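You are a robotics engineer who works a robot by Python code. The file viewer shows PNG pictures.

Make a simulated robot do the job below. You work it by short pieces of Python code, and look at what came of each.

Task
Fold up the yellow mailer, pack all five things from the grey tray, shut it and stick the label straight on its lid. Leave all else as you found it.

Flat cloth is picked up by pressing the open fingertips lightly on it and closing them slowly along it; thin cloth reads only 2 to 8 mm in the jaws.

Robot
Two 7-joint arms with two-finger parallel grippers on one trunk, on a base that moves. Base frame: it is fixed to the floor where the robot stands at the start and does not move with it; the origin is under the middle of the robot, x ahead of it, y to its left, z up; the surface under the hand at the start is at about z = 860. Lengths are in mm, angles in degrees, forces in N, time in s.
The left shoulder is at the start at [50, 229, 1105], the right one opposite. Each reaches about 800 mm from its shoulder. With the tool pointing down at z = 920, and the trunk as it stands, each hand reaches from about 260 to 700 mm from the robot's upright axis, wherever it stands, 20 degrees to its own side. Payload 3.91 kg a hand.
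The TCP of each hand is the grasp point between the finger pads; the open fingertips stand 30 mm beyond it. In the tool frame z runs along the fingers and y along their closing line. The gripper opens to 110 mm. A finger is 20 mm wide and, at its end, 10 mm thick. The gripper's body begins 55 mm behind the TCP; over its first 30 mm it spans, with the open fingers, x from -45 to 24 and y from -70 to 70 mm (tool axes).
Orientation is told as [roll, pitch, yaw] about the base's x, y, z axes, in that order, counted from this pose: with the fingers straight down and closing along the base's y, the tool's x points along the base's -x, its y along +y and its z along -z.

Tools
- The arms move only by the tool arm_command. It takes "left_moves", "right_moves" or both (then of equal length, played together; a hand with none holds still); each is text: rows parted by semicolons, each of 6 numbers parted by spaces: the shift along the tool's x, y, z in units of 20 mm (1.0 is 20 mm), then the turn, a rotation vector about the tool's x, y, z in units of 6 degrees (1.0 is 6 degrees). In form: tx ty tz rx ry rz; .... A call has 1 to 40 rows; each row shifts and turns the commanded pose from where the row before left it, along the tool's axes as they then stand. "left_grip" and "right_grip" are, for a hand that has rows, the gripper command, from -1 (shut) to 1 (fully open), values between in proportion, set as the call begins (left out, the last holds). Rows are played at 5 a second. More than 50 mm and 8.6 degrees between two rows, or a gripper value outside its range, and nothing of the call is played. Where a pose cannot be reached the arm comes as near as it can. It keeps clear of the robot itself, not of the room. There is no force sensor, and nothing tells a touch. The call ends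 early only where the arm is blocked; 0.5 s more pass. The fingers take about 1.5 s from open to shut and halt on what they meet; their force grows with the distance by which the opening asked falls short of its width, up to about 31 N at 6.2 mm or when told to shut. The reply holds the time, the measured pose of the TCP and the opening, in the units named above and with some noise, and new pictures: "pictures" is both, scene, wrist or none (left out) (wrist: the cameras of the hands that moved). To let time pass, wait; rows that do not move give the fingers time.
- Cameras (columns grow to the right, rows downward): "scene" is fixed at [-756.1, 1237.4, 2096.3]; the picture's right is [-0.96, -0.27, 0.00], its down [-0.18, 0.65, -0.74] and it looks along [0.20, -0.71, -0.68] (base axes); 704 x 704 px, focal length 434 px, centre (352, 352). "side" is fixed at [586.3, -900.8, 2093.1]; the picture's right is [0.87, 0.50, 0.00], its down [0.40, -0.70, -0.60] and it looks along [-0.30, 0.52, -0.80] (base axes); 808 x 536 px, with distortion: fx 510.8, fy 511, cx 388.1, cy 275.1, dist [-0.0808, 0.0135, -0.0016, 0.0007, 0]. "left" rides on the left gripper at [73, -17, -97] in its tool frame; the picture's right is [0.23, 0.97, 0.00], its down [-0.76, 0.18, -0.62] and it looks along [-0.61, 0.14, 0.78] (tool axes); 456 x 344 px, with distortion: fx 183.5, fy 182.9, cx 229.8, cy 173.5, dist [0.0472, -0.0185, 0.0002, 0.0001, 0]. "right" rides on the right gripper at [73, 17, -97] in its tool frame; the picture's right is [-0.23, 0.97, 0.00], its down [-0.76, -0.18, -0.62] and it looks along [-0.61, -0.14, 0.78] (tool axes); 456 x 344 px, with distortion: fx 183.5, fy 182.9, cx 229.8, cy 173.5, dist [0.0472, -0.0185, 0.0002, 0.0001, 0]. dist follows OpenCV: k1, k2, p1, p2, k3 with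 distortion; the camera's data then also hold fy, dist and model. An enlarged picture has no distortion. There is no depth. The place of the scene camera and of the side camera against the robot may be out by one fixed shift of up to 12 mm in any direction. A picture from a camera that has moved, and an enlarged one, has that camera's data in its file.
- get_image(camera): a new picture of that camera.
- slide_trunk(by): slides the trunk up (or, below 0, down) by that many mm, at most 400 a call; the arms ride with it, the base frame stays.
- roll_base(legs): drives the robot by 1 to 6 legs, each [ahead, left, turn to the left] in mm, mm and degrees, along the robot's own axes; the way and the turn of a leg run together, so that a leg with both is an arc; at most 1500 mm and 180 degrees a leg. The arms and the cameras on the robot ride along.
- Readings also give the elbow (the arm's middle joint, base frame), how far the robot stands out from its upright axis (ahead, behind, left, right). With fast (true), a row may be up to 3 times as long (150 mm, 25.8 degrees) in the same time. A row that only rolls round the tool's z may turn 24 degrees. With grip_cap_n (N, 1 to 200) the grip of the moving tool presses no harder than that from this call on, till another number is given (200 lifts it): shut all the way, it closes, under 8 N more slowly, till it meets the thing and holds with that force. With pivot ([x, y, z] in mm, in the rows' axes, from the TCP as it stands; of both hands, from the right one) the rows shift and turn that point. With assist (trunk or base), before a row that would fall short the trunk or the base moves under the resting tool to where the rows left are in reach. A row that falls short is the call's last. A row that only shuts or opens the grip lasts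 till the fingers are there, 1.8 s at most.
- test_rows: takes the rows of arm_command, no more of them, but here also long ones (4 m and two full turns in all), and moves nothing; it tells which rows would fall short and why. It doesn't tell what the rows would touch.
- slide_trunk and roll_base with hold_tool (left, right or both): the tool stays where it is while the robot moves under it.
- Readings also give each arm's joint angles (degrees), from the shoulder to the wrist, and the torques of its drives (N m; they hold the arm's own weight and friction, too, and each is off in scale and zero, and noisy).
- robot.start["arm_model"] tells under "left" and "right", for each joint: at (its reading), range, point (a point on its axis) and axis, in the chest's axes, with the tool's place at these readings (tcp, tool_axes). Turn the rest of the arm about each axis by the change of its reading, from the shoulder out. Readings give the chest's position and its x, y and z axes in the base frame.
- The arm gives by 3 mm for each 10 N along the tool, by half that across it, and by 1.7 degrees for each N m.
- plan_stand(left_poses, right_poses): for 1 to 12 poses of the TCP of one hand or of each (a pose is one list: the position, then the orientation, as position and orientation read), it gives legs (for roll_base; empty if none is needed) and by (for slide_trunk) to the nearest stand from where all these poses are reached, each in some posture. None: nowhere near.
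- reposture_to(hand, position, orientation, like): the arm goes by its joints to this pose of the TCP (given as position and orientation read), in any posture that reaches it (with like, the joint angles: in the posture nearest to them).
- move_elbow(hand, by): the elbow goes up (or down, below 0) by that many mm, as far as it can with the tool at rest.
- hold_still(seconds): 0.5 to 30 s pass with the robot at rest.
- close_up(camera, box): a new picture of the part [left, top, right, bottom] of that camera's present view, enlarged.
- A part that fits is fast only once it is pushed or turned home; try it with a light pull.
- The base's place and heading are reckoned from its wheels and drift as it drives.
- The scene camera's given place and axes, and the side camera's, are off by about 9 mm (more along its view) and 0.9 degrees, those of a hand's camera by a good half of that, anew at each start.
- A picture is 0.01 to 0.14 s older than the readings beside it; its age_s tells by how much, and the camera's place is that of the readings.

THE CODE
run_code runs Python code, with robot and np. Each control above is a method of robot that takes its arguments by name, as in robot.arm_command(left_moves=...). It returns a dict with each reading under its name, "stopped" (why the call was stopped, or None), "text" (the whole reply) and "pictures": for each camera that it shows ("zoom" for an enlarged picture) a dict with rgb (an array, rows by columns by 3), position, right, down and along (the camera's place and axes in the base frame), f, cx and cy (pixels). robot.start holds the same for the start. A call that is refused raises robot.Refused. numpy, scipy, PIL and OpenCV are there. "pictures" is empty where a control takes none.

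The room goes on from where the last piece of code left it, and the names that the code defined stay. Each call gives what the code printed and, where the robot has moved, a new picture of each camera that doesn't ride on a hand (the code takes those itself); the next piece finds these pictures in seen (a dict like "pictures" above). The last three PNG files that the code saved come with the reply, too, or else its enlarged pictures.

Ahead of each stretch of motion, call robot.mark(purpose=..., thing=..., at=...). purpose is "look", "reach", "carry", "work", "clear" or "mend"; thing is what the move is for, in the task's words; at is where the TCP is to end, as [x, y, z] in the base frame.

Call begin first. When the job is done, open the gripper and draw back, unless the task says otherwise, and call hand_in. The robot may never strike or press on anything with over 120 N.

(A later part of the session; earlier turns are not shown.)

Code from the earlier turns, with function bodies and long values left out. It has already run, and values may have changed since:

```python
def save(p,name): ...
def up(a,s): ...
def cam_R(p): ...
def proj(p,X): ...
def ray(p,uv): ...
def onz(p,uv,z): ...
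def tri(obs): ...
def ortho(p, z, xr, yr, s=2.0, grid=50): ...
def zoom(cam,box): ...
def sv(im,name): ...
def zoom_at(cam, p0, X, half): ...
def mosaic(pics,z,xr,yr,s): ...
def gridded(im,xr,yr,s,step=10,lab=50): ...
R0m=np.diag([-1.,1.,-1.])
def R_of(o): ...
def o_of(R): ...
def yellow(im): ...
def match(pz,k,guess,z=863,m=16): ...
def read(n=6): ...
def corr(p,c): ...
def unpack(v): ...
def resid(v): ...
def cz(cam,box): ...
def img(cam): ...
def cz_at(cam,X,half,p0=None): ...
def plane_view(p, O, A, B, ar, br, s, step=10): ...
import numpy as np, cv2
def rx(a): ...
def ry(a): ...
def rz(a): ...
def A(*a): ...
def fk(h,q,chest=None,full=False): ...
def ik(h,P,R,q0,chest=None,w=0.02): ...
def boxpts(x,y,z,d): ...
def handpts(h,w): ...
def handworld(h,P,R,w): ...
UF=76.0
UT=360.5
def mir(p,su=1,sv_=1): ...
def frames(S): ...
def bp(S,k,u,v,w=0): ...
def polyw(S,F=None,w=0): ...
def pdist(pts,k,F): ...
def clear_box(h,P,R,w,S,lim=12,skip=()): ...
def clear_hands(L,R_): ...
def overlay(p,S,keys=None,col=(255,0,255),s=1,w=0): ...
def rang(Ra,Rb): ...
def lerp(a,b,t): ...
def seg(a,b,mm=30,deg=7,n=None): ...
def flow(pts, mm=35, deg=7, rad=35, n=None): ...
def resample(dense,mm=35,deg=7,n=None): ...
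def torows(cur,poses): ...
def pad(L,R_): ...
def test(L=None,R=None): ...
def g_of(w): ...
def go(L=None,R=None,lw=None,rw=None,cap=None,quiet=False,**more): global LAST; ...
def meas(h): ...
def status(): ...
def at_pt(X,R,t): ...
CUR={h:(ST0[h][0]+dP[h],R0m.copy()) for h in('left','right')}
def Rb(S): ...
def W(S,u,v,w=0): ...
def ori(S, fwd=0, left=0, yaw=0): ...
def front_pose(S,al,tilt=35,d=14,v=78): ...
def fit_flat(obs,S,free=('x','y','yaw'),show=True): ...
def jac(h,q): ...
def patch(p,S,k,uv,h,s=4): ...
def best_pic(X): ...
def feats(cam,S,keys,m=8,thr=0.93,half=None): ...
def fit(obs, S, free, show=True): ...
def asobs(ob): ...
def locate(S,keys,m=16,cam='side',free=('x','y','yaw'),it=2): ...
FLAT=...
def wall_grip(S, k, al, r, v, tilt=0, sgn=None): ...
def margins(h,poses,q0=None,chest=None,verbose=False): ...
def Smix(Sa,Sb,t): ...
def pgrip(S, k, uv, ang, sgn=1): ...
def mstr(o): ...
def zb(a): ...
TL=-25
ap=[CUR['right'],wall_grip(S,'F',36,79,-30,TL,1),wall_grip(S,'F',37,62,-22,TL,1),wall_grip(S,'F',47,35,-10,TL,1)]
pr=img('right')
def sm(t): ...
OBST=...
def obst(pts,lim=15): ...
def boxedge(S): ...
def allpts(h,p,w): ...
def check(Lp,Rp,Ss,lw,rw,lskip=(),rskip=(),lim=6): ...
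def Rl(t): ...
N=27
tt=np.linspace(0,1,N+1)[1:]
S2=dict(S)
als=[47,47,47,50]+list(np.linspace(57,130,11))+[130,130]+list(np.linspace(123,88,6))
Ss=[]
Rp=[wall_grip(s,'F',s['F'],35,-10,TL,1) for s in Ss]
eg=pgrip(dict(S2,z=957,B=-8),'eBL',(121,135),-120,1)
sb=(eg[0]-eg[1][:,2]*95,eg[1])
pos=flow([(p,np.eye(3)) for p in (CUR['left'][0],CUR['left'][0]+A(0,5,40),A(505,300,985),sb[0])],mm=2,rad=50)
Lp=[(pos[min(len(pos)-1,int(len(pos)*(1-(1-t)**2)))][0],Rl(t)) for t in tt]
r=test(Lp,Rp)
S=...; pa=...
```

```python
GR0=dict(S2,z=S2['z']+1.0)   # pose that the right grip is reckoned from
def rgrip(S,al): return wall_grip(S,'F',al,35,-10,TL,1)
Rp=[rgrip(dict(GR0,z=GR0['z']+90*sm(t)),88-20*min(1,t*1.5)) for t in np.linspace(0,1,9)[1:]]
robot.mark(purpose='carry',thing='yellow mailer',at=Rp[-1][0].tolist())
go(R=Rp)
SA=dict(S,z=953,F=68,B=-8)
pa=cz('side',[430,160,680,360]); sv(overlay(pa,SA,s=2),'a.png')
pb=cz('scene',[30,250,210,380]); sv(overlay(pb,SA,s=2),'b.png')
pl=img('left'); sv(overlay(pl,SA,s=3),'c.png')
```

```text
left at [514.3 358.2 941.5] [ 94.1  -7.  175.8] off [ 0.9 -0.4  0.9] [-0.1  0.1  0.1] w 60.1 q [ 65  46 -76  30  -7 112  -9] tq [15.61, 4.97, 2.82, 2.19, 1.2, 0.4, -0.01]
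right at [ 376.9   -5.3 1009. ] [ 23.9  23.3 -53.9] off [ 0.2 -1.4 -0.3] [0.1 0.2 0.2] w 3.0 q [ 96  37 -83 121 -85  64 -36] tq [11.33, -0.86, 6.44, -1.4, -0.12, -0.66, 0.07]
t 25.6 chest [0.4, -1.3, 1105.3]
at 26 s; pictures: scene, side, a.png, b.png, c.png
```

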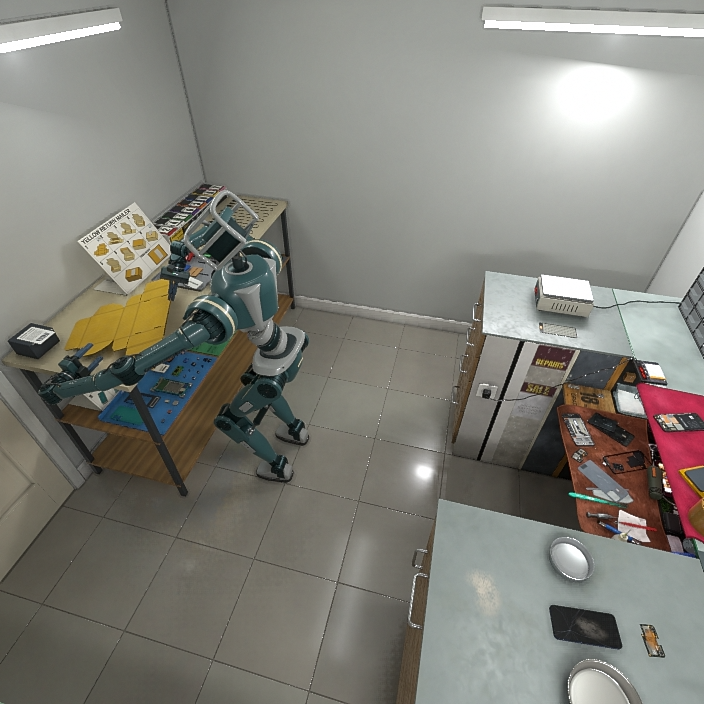

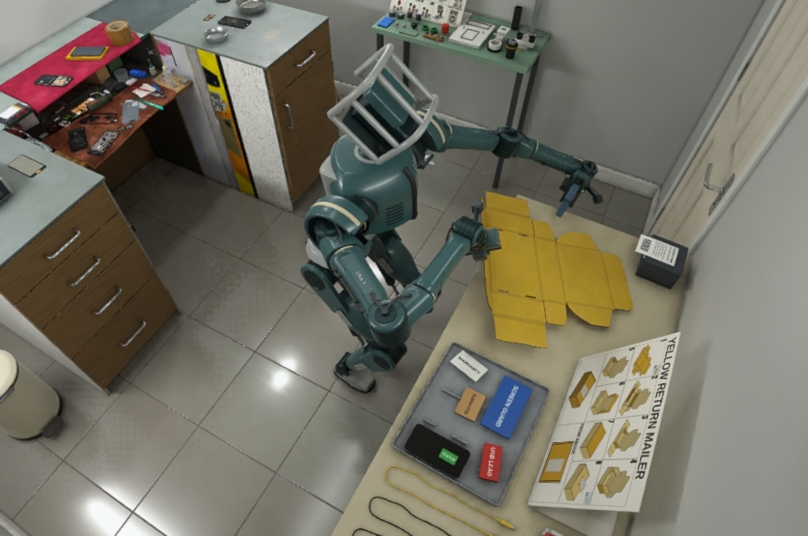

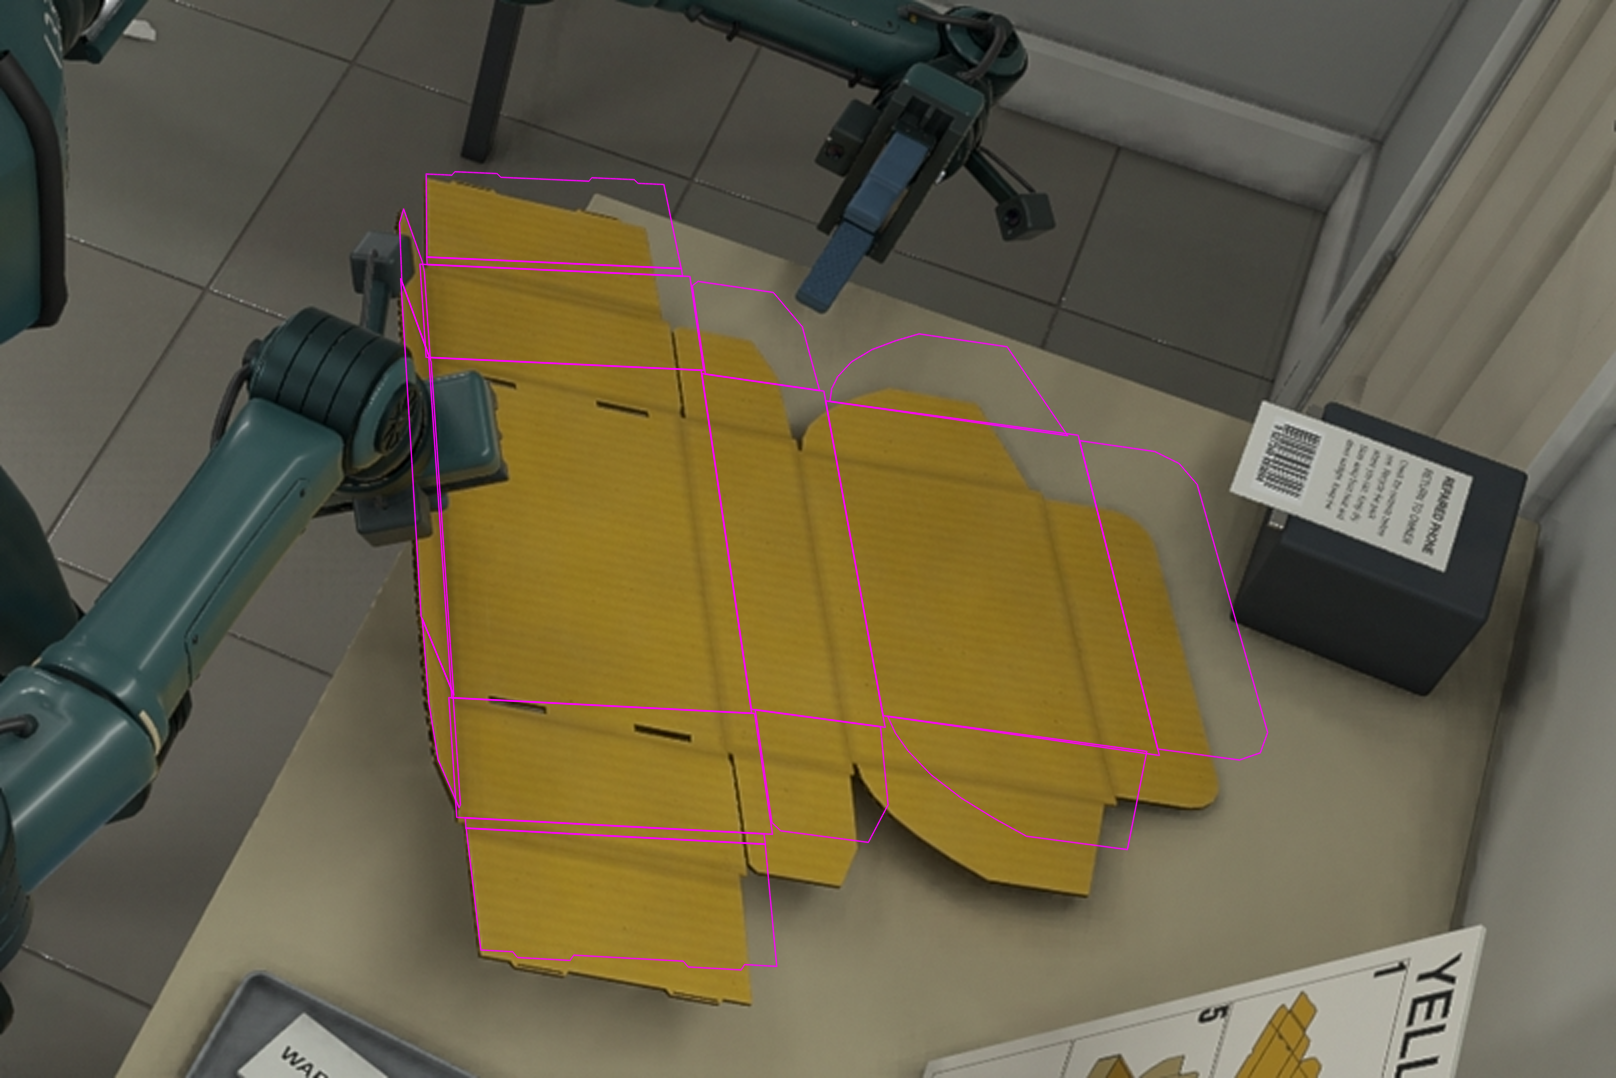

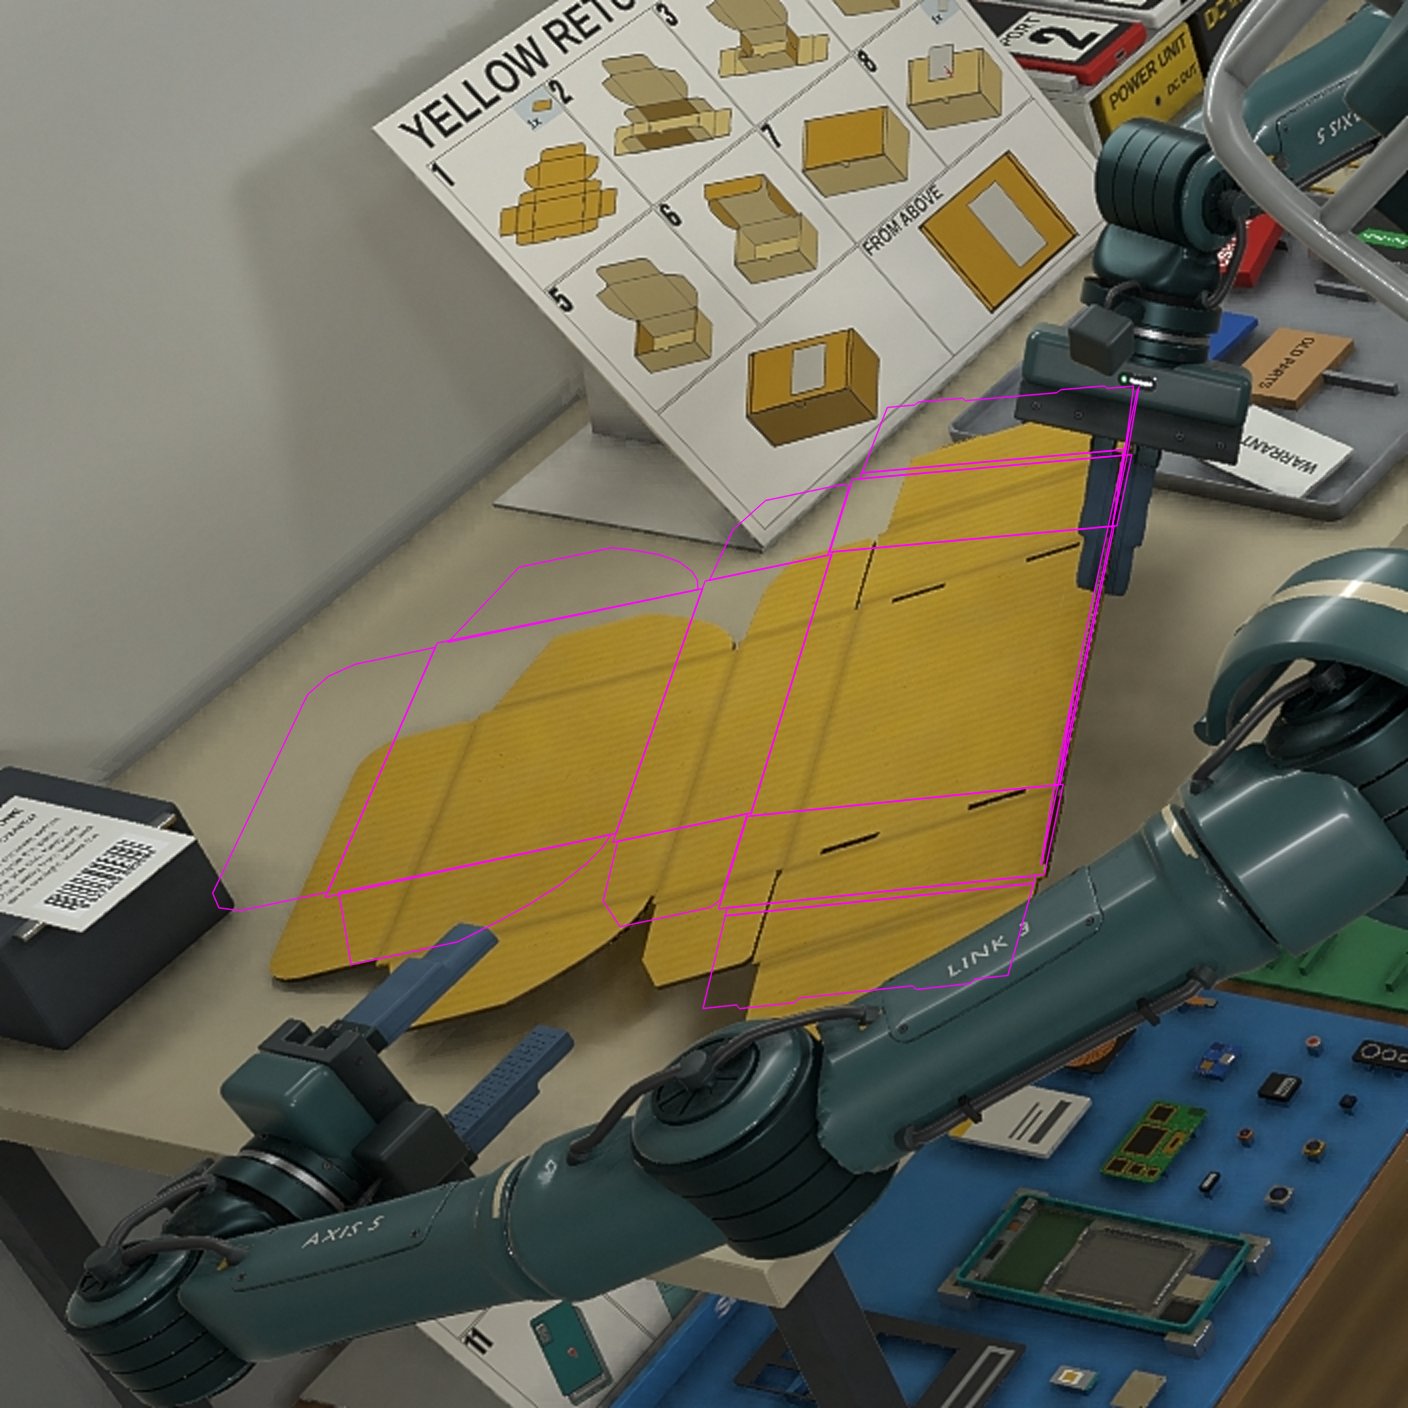

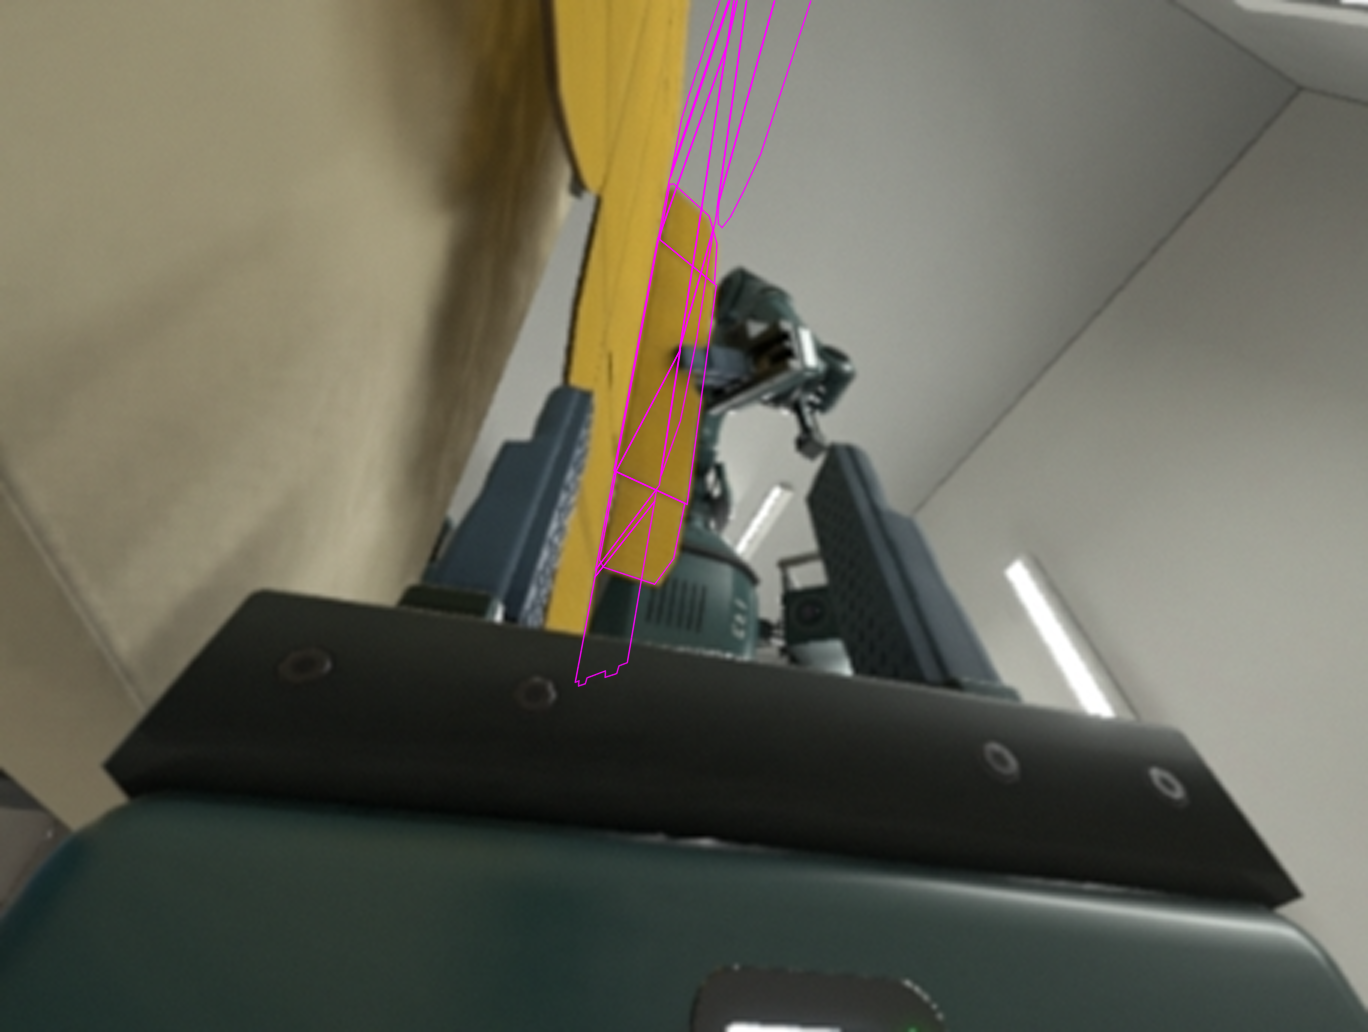

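```python
def from_front(Sh,pitch,**kw):
    H=W(Sh,-UF,0,0); c=H+Rb(Sh)@ry(pitch)@A(UF,0,0); T=dict(Sh); T.update(x=c[0],y=c[1],z=c[2],pitch=pitch); T.update(kw); return T
T=from_front(dict(S,z=953),15,F=53,B=3,lid=1.5)
def locate2(T,keys,free,m=12,it=2,cams=('side','scene'),extra=()):
    for i in range(it):
        ob=[]
        for cam in cams: ob+=feats(cam,T,keys,m=m,thr=0.85 if i<it-1 else 0.92)
        T=fit(asobs(ob)+list(extra),T,free,show=i==it-1); m=6
    print([o[0] for o in ob]); return T
SA=locate2(T,FLAT+['outRF'],('x','y','z','yaw','pitch','roll','B','lid','tuck','oL','oR'))
print(bp(SA,'base',-UF,0),bp(SA,'tuck',UT,0),bp(SA,'eBL',121,150))
sv(overlay(pa,SA,s=1.5),'a.png')
```

```text
{'x': 455.6, 'y': 57.9, 'z': 933.4, 'yaw': 26.2, 'pitch': 13.6, 'roll': 0.1, 'B': 1.7, 'lid': 1.4, 'tuck': 1.0, 'oL': 0.1, 'oR': 0.1} n 29 res [0.3 0.3 0.  0.2 0.  0.2 0.4 0.3 0.  0.1 0.1 0.1 0.4 0.6 0.  0.3 0.6 0.3 0.1 0.5 0.4 0.2 0.2 0.4 0.3 0.1 0.4 0.8 1. ]
['slLB', 'slRB', 'slRF', 'inLB', 'inRB', 'inRF', 'outLB', 'outRB', 'bwL', 'bwR', 'earLB', 'earRB', 'lidL', 'tuckL', 'cLB', 'cRB', 'slLB', 'slLF', 'slRB', 'inRB', 'outLB', 'outRB', 'bwL', 'bwR', 'earLB', 'earRB', 'tuckL', 'cLB', 'cRB']
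[389.38  25.28 951.27] [772.62 213.92 862.69] [495.15 244.54 906.25]
at 26 s; pictures: a.png
```

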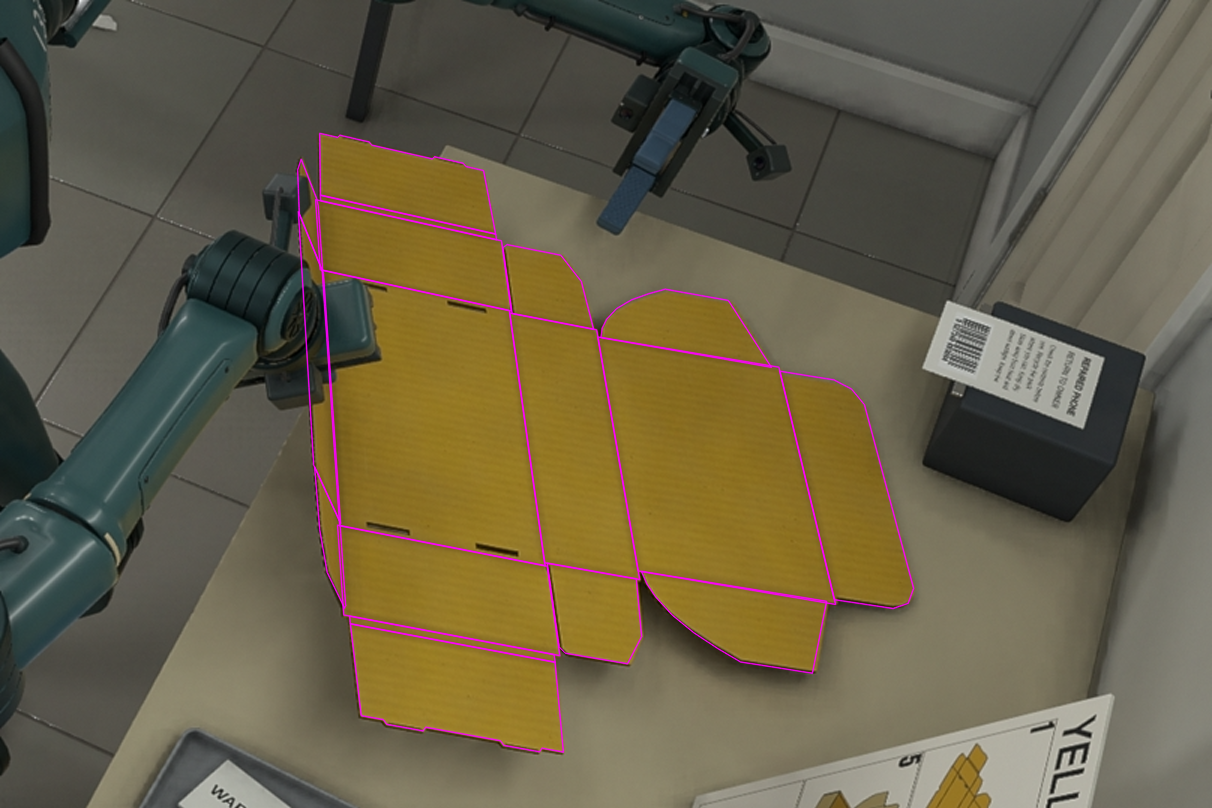

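```python
Rp=[rgrip(dict(GR0,z=GR0['z']+90+45*t),68-23*t) for t in np.linspace(0,1,6)[1:]]
r=test(R=Rp)
if 'every row' in r['text']:
    robot.mark(purpose='carry',thing='yellow mailer',at=Rp[-1][0].tolist())
    go(R=Rp)
    pa=cz('side',[430,150,680,350])
    T=from_front(dict(S,z=997),15,F=30,B=0,lid=0)
    sv(overlay(pa,T,s=1.5),'a.png'); sv(overlay(img('left'),T,s=2),'b.png')
```

```text
every row is in reach
left at [514.3 358.2 941.4] [ 94.1  -7.  175.8] off [ 0.9 -0.4  0.8] [-0.1  0.1  0.1] w 60.1 q [ 65  46 -76  30  -7 112  -9] tq [15.48, 4.61, 2.68, 2.21, 1.25, 0.37, 0.03]
right at [ 356.8  -13.3 1042. ] [ 47.8  17.4 -45.8] off [-1.3 -0.3  1.4] [-0.  0. -0.] w 3.0 q [  96   46  -82  138 -109   55  -25] tq [9.64, -0.11, 6.15, -1.82, -0.46, -0.64, -0.02]
t 27.1 chest [0.3, -1.2, 1105.5]
at 27 s; pictures: scene, side, a.png, b.png
```

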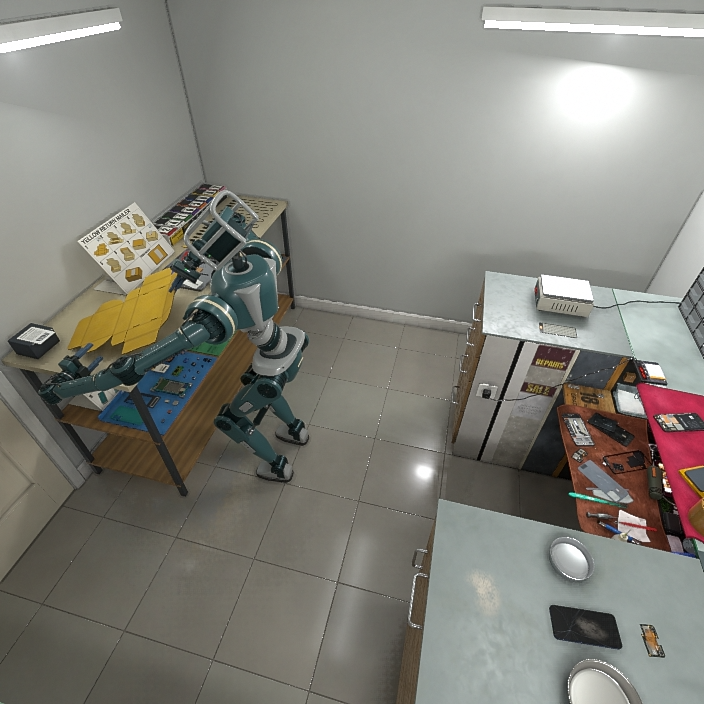

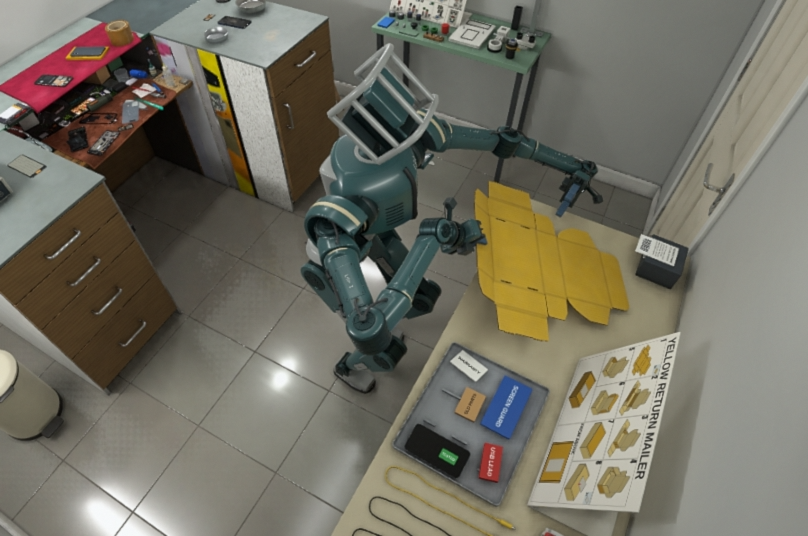

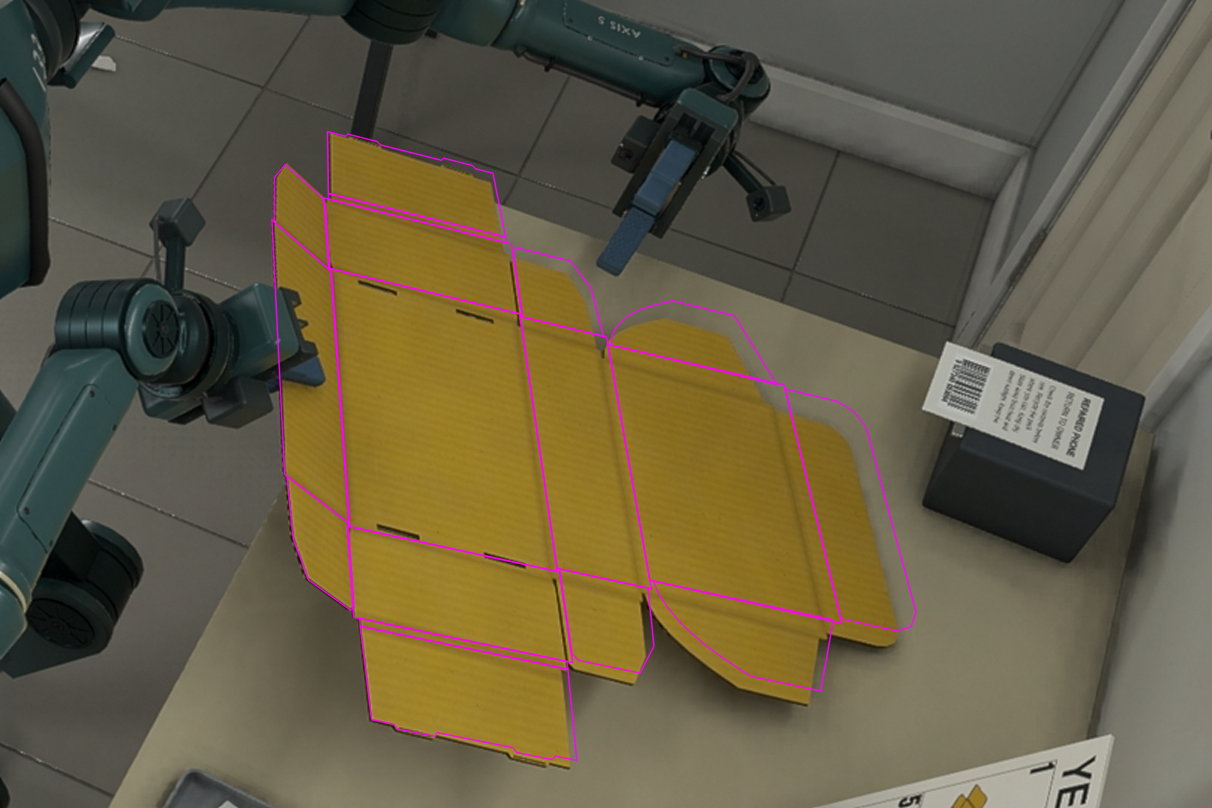

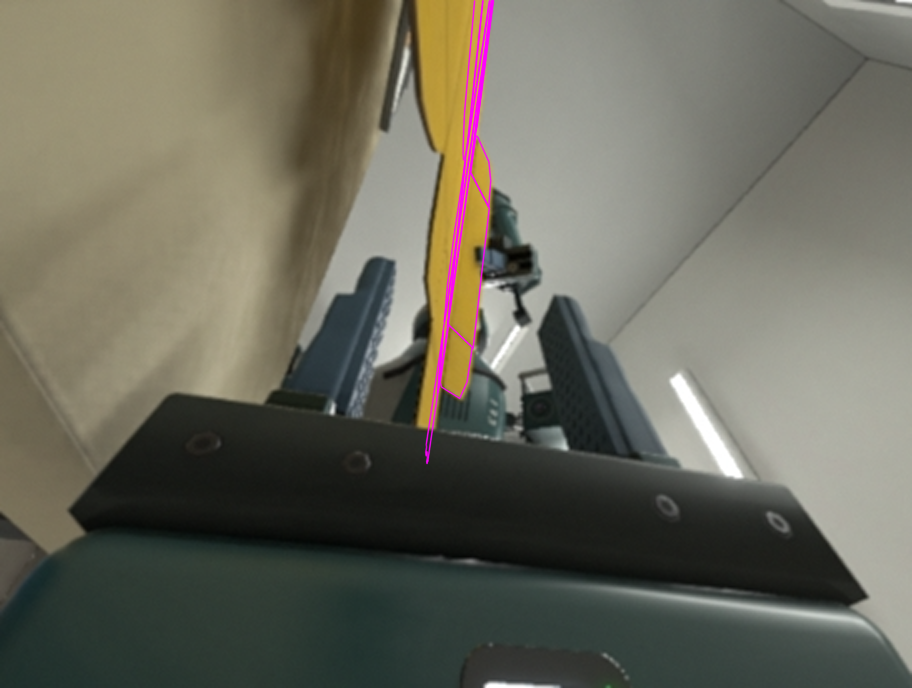

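```python
T=from_front(dict(S,z=996),18.5,F=26,B=0.5,lid=0.5)
SB=locate2(T,FLAT+['outRF'],('x','y','z','yaw','pitch','roll','B','lid','tuck','oL','oR','eBL','eBR'))
print(bp(SB,'base',-UF,0),bp(SB,'tuck',UT,0),bp(SB,'eBL',121,150))
ob=feats('side',SB,['earLF','earRF'],m=8,thr=0.85); print(len(ob)); 
if ob: SB=fit(asobs(ob),SB,('F',))
sv(overlay(pa,SB,s=1.5),'a.png'); sv(overlay(img('left'),SB,s=2),'b.png')
```

```text
{'x': 454.5, 'y': 57.6, 'z': 972.8, 'yaw': 25.8, 'pitch': 18.6, 'roll': -0.2, 'B': 0.3, 'lid': 0.8, 'tuck': 0.6, 'oL': 0.1, 'oR': 0.1, 'eBL': 0.2, 'eBR': 0.3} n 33 res [0.2 0.2 0.2 0.2 0.2 0.2 0.3 0.2 0.5 0.1 0.2 0.2 0.2 0.5 0.6 0.2 0.2 0.6 0.2 0.1 0.3 0.4 0.5 0.4 0.1 0.1 0.3 0.2 0.3 0.3 0.2 0.7 1. ]
['slLB', 'slLF', 'slRB', 'slRF', 'inLB', 'inRB', 'inRF', 'outLB', 'outRB', 'bwL', 'bwR', 'earLB', 'earRB', 'lidL', 'tuckL', 'cLB', 'cRB', 'slLB', 'slLF', 'slRB', 'slRF', 'inLB', 'inRB', 'outLB', 'outRB', 'bwL', 'bwR', 'earLB', 'earRB', 'lidL', 'tuckL', 'cLB', 'cRB']
[389.69  26.22 997.12] [763.52 206.99 862.8 ] [492.38 242.48 933.95]
2
{'F': 26.5} n 2 res [0.3 0.2]
at 27 s; pictures: a.png, b.png
```

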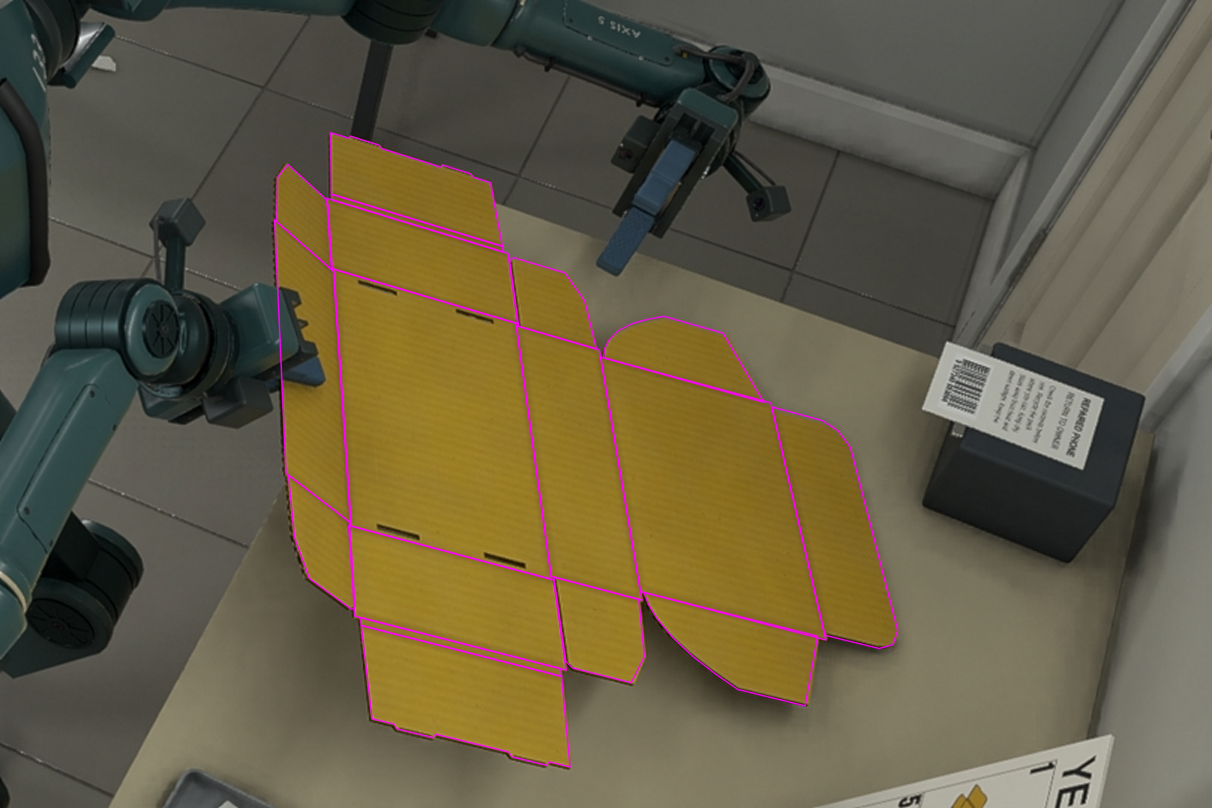

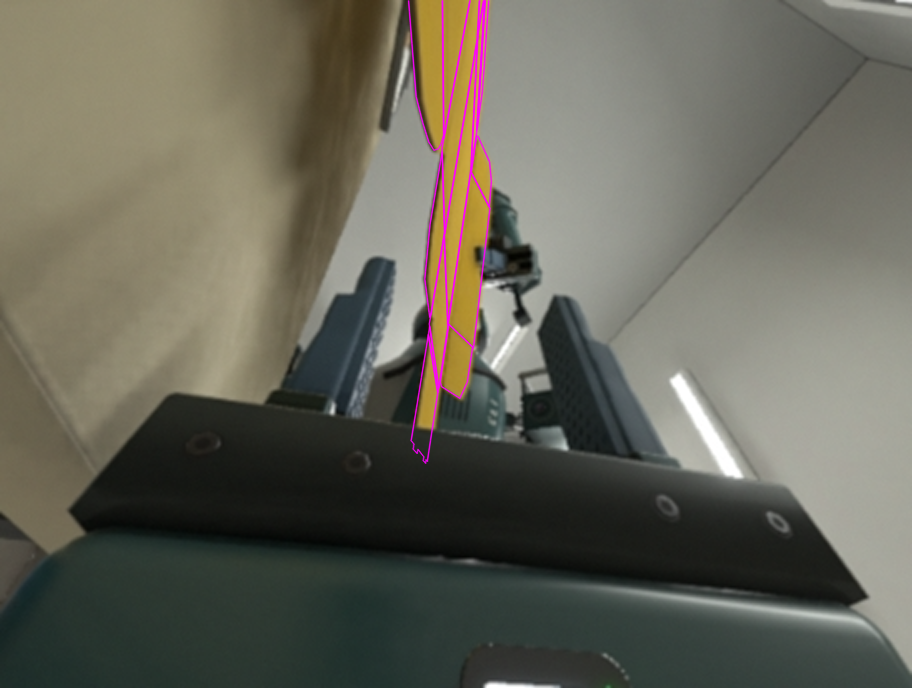

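```python
for dz in (0,15,25):
    p=np.degrees(np.arcsin((997.1+dz-862.8)/436))+0.6
    T=from_front(dict(S,x=457.9,y=59.4,yaw=25.9,z=997.1+dz),p,F=45-p,B=0.3,lid=0.8,tuck=0.6)
    eg=pgrip(T,'eBL',(120,134),-120,1); sb2=(eg[0]-eg[1][:,2]*60,eg[1])
    def low(h,p,w):
        pts=allpts(h,p,w); on=pts[(pts[:,1]<412)&(pts[:,0]>350)]; return round(on[:,2].min()-859.3,1)
    print(dz,round(p,1),eg[0],low('left',eg,30),low('left',sb2,30),clear_box('left',*eg,30,T,lim=12))
```

```text
0 18.5 [499.3  257.34 928.97] -12.5 -21.5 []
15 20.6 [496.95 256.2  936.75] -9.6 -16.6 []
25 22.0 [495.23 255.37 941.94] -7.6 -14.8 []
at 27 s; pictures: none, as the robot has not moved
```

```python
SH=dict(x=457.9,y=59.4,yaw=25.9,z=997.1)
Hm=bp(SB,'base',-UF,0); SH['x'],SH['y']=(Hm+rz(25.9)@A(UF,0,0))[:2]
def state2(zf,zb,Fa,Ba,**kw):
    p=np.degrees(np.arcsin((zf-zb)/152)); return from_front(dict(SH,z=zf),p,F=Fa-p,B=Ba+p,**kw)
def lgrip(s): return pgrip(s,'eBL',(120,134),-120,1)
def rg2(zf,Fa): return rgrip(dict(GR0,z=GR0['z']+135+(zf-997.1)),Fa)
SG=state2(997.1,942,45,1)
eg=lgrip(SG); mid=(eg[0]-eg[1][:,2]*55,eg[1])
Lp=flow([CUR['left'],mid,eg],mm=20,rad=20)
check(Lp,None,SB,56,3,rskip=('F',),lim=8)
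fold=[]
for a in list(np.linspace(1,71,11)[1:])+list(np.linspace(78,128,8)):
    t=min(1,(a-1)/70); zb_=942+(863-942)*t; zf=997.1+(863-997.1)*min(1,t*1.0); fold.append((zf,zb_,45+13*t,a))
Ss=[state2(*f) for f in fold]; Lf=[lgrip(s) for s in Ss]; Rf=[rg2(f[0],f[2]) for f in fold]
print('fold'); check(Lf,Rf,Ss,3,3,lskip=('eBL',),rskip=('F',),lim=12)
print(max(rang(a[1],b[1]) for a,b in zip([eg]+Lf,Lf)))
r=test(Lp+Lf,[CUR['right']]*len(Lp)+Rf)
```

```text
fold
7.142857142857158
every row is in reach
at 27 s; pictures: scene, side
```

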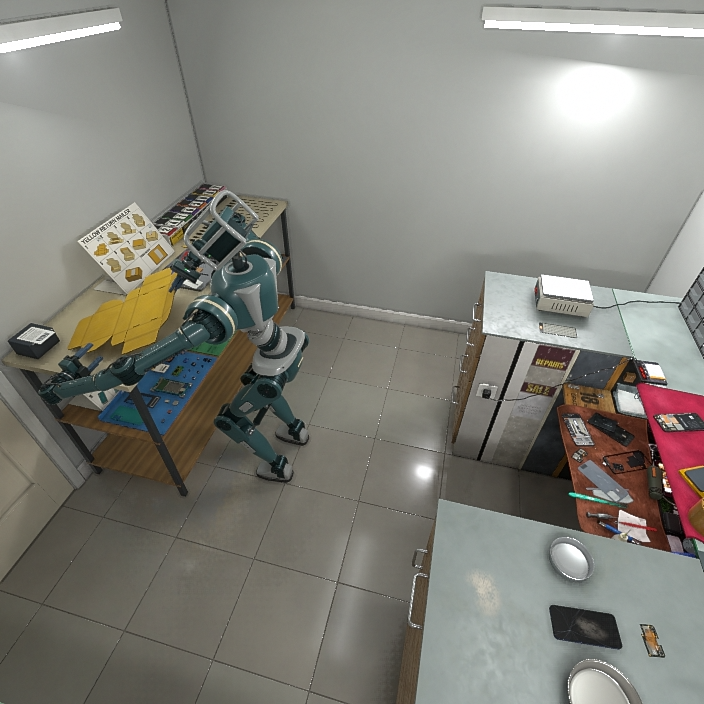

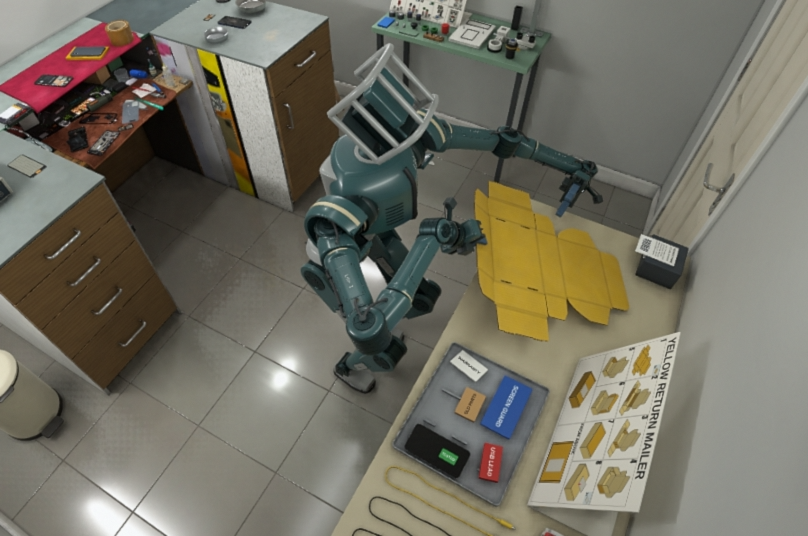

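```python
robot.mark(purpose='reach',thing='yellow mailer back wall',at=eg[0].tolist())
go(L=Lp,quiet=True)
go(L=[eg],lw=0)
pa=cz('side',[430,150,680,350])
sv(overlay(pa,SG,s=1.5),'a.png'); sv(overlay(img('left'),SG,s=2),'b.png')
```

```text
left at [499.8 257.7 941.7] [ 89.8   0.3 175.7] off [-0.   0.1 -0. ] [-0.3  0.6 -0.2] w 2.6 q [ 63  55 -77  64  -9  86 -15] tq [13.08, 4.84, 4.05, 1.11, 0.37, -0.04, -0.31]
right at [ 358.3  -13.7 1041.4] [ 47.4  16.8 -45.9] off [ 0.2 -0.7  0.8] [-0.7 -0.1 -0. ] w 3.0 q [  96   46  -82  138 -109   55  -25] tq [10.01, -0.17, 6.91, -2.05, -0.67, -1.13, 0.14]
t 29.9 chest [0.4, -1.3, 1105.0]
at 30 s; pictures: scene, side, a.png, b.png
```

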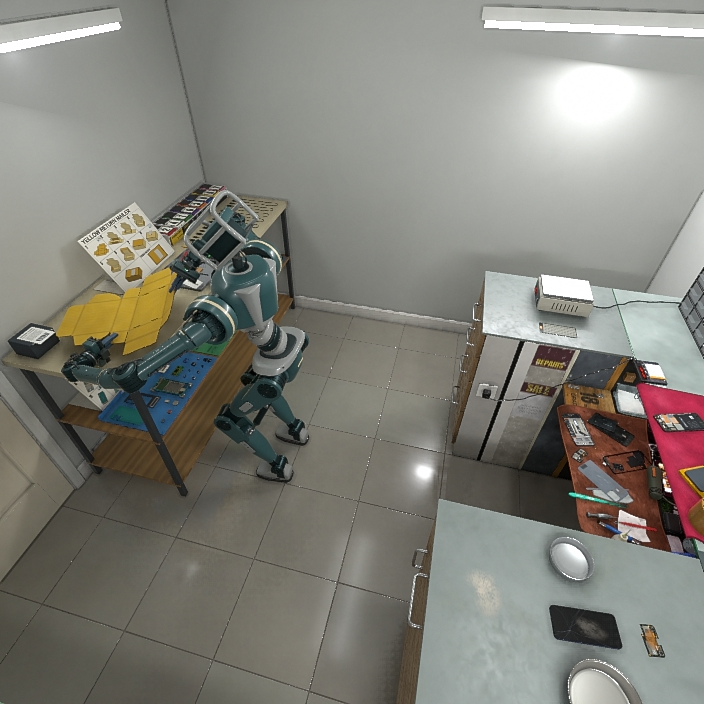

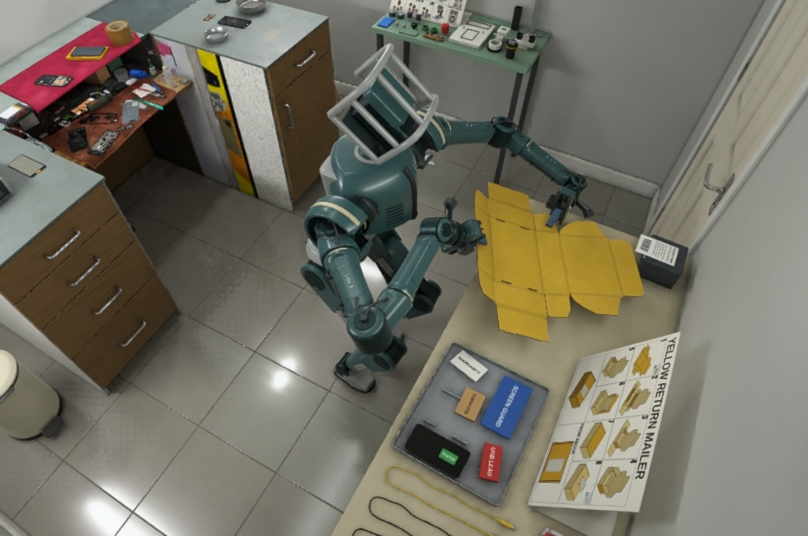

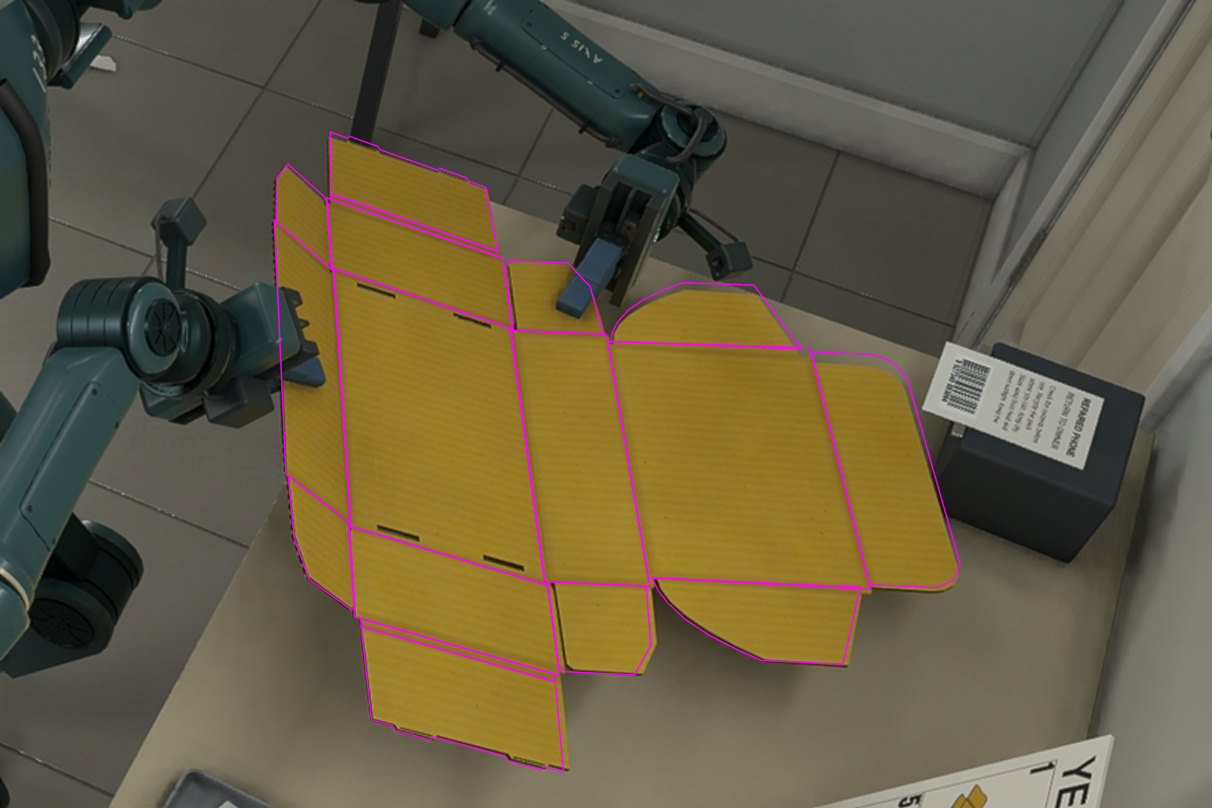

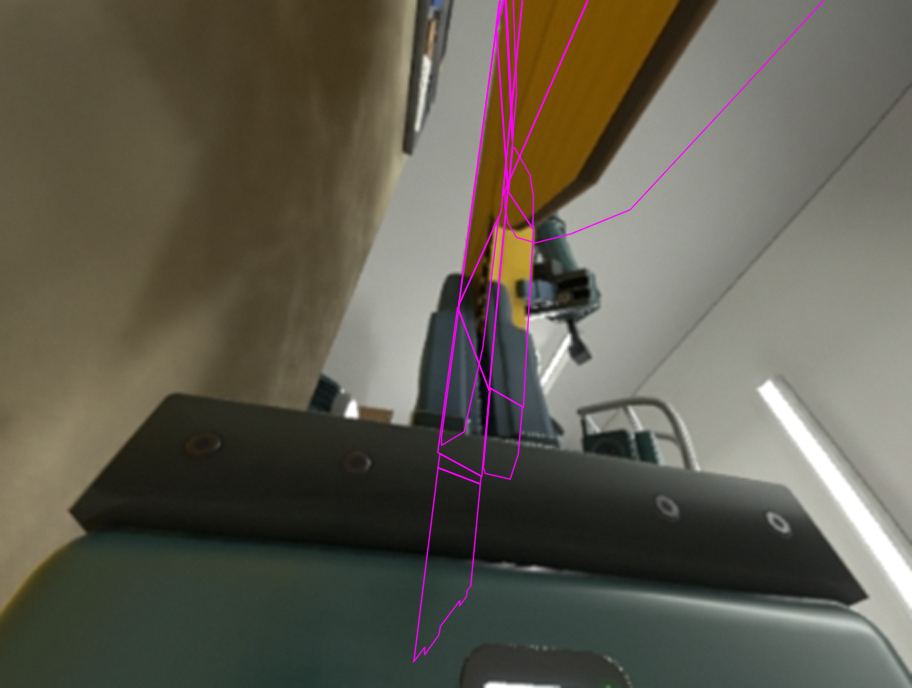

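```python
robot.mark(purpose='work',thing='yellow mailer back wall',at=Lf[-1][0].tolist())
go(Lf[:11],Rf[:11])
T=Ss[10]
pa=cz('side',[430,150,680,390]); sv(overlay(pa,T,s=2),'a.png')
pb=cz('scene',[40,240,210,390]); sv(overlay(pb,T,s=1.5),'b.png')
```

```text
left at [467.8 241.9 919.3] [ 23.6  57.8 136.1] off [ 0.2  0.  -0. ] [-0.1  0.3 -0.1] w 2.5 q [ 60  74 -72 103 -44  45 -57] tq [11.25, 4.63, 5.01, 2.34, 0.63, -0.23, -0.14]
right at [368.8  -9.5 917.4] [ 34.4  21.  -50. ] off [ 0.8 -1.4  2.1] [-0.1  0.1  0.2] w 3.0 q [  84   42  -93  130 -115   51  -29] tq [10.12, -0.4, 5.86, 0.33, -0.08, -0.49, 0.03]
t 32.7 chest [0.4, -1.3, 1105.0]
at 33 s; pictures: scene, side, a.png, b.png
```

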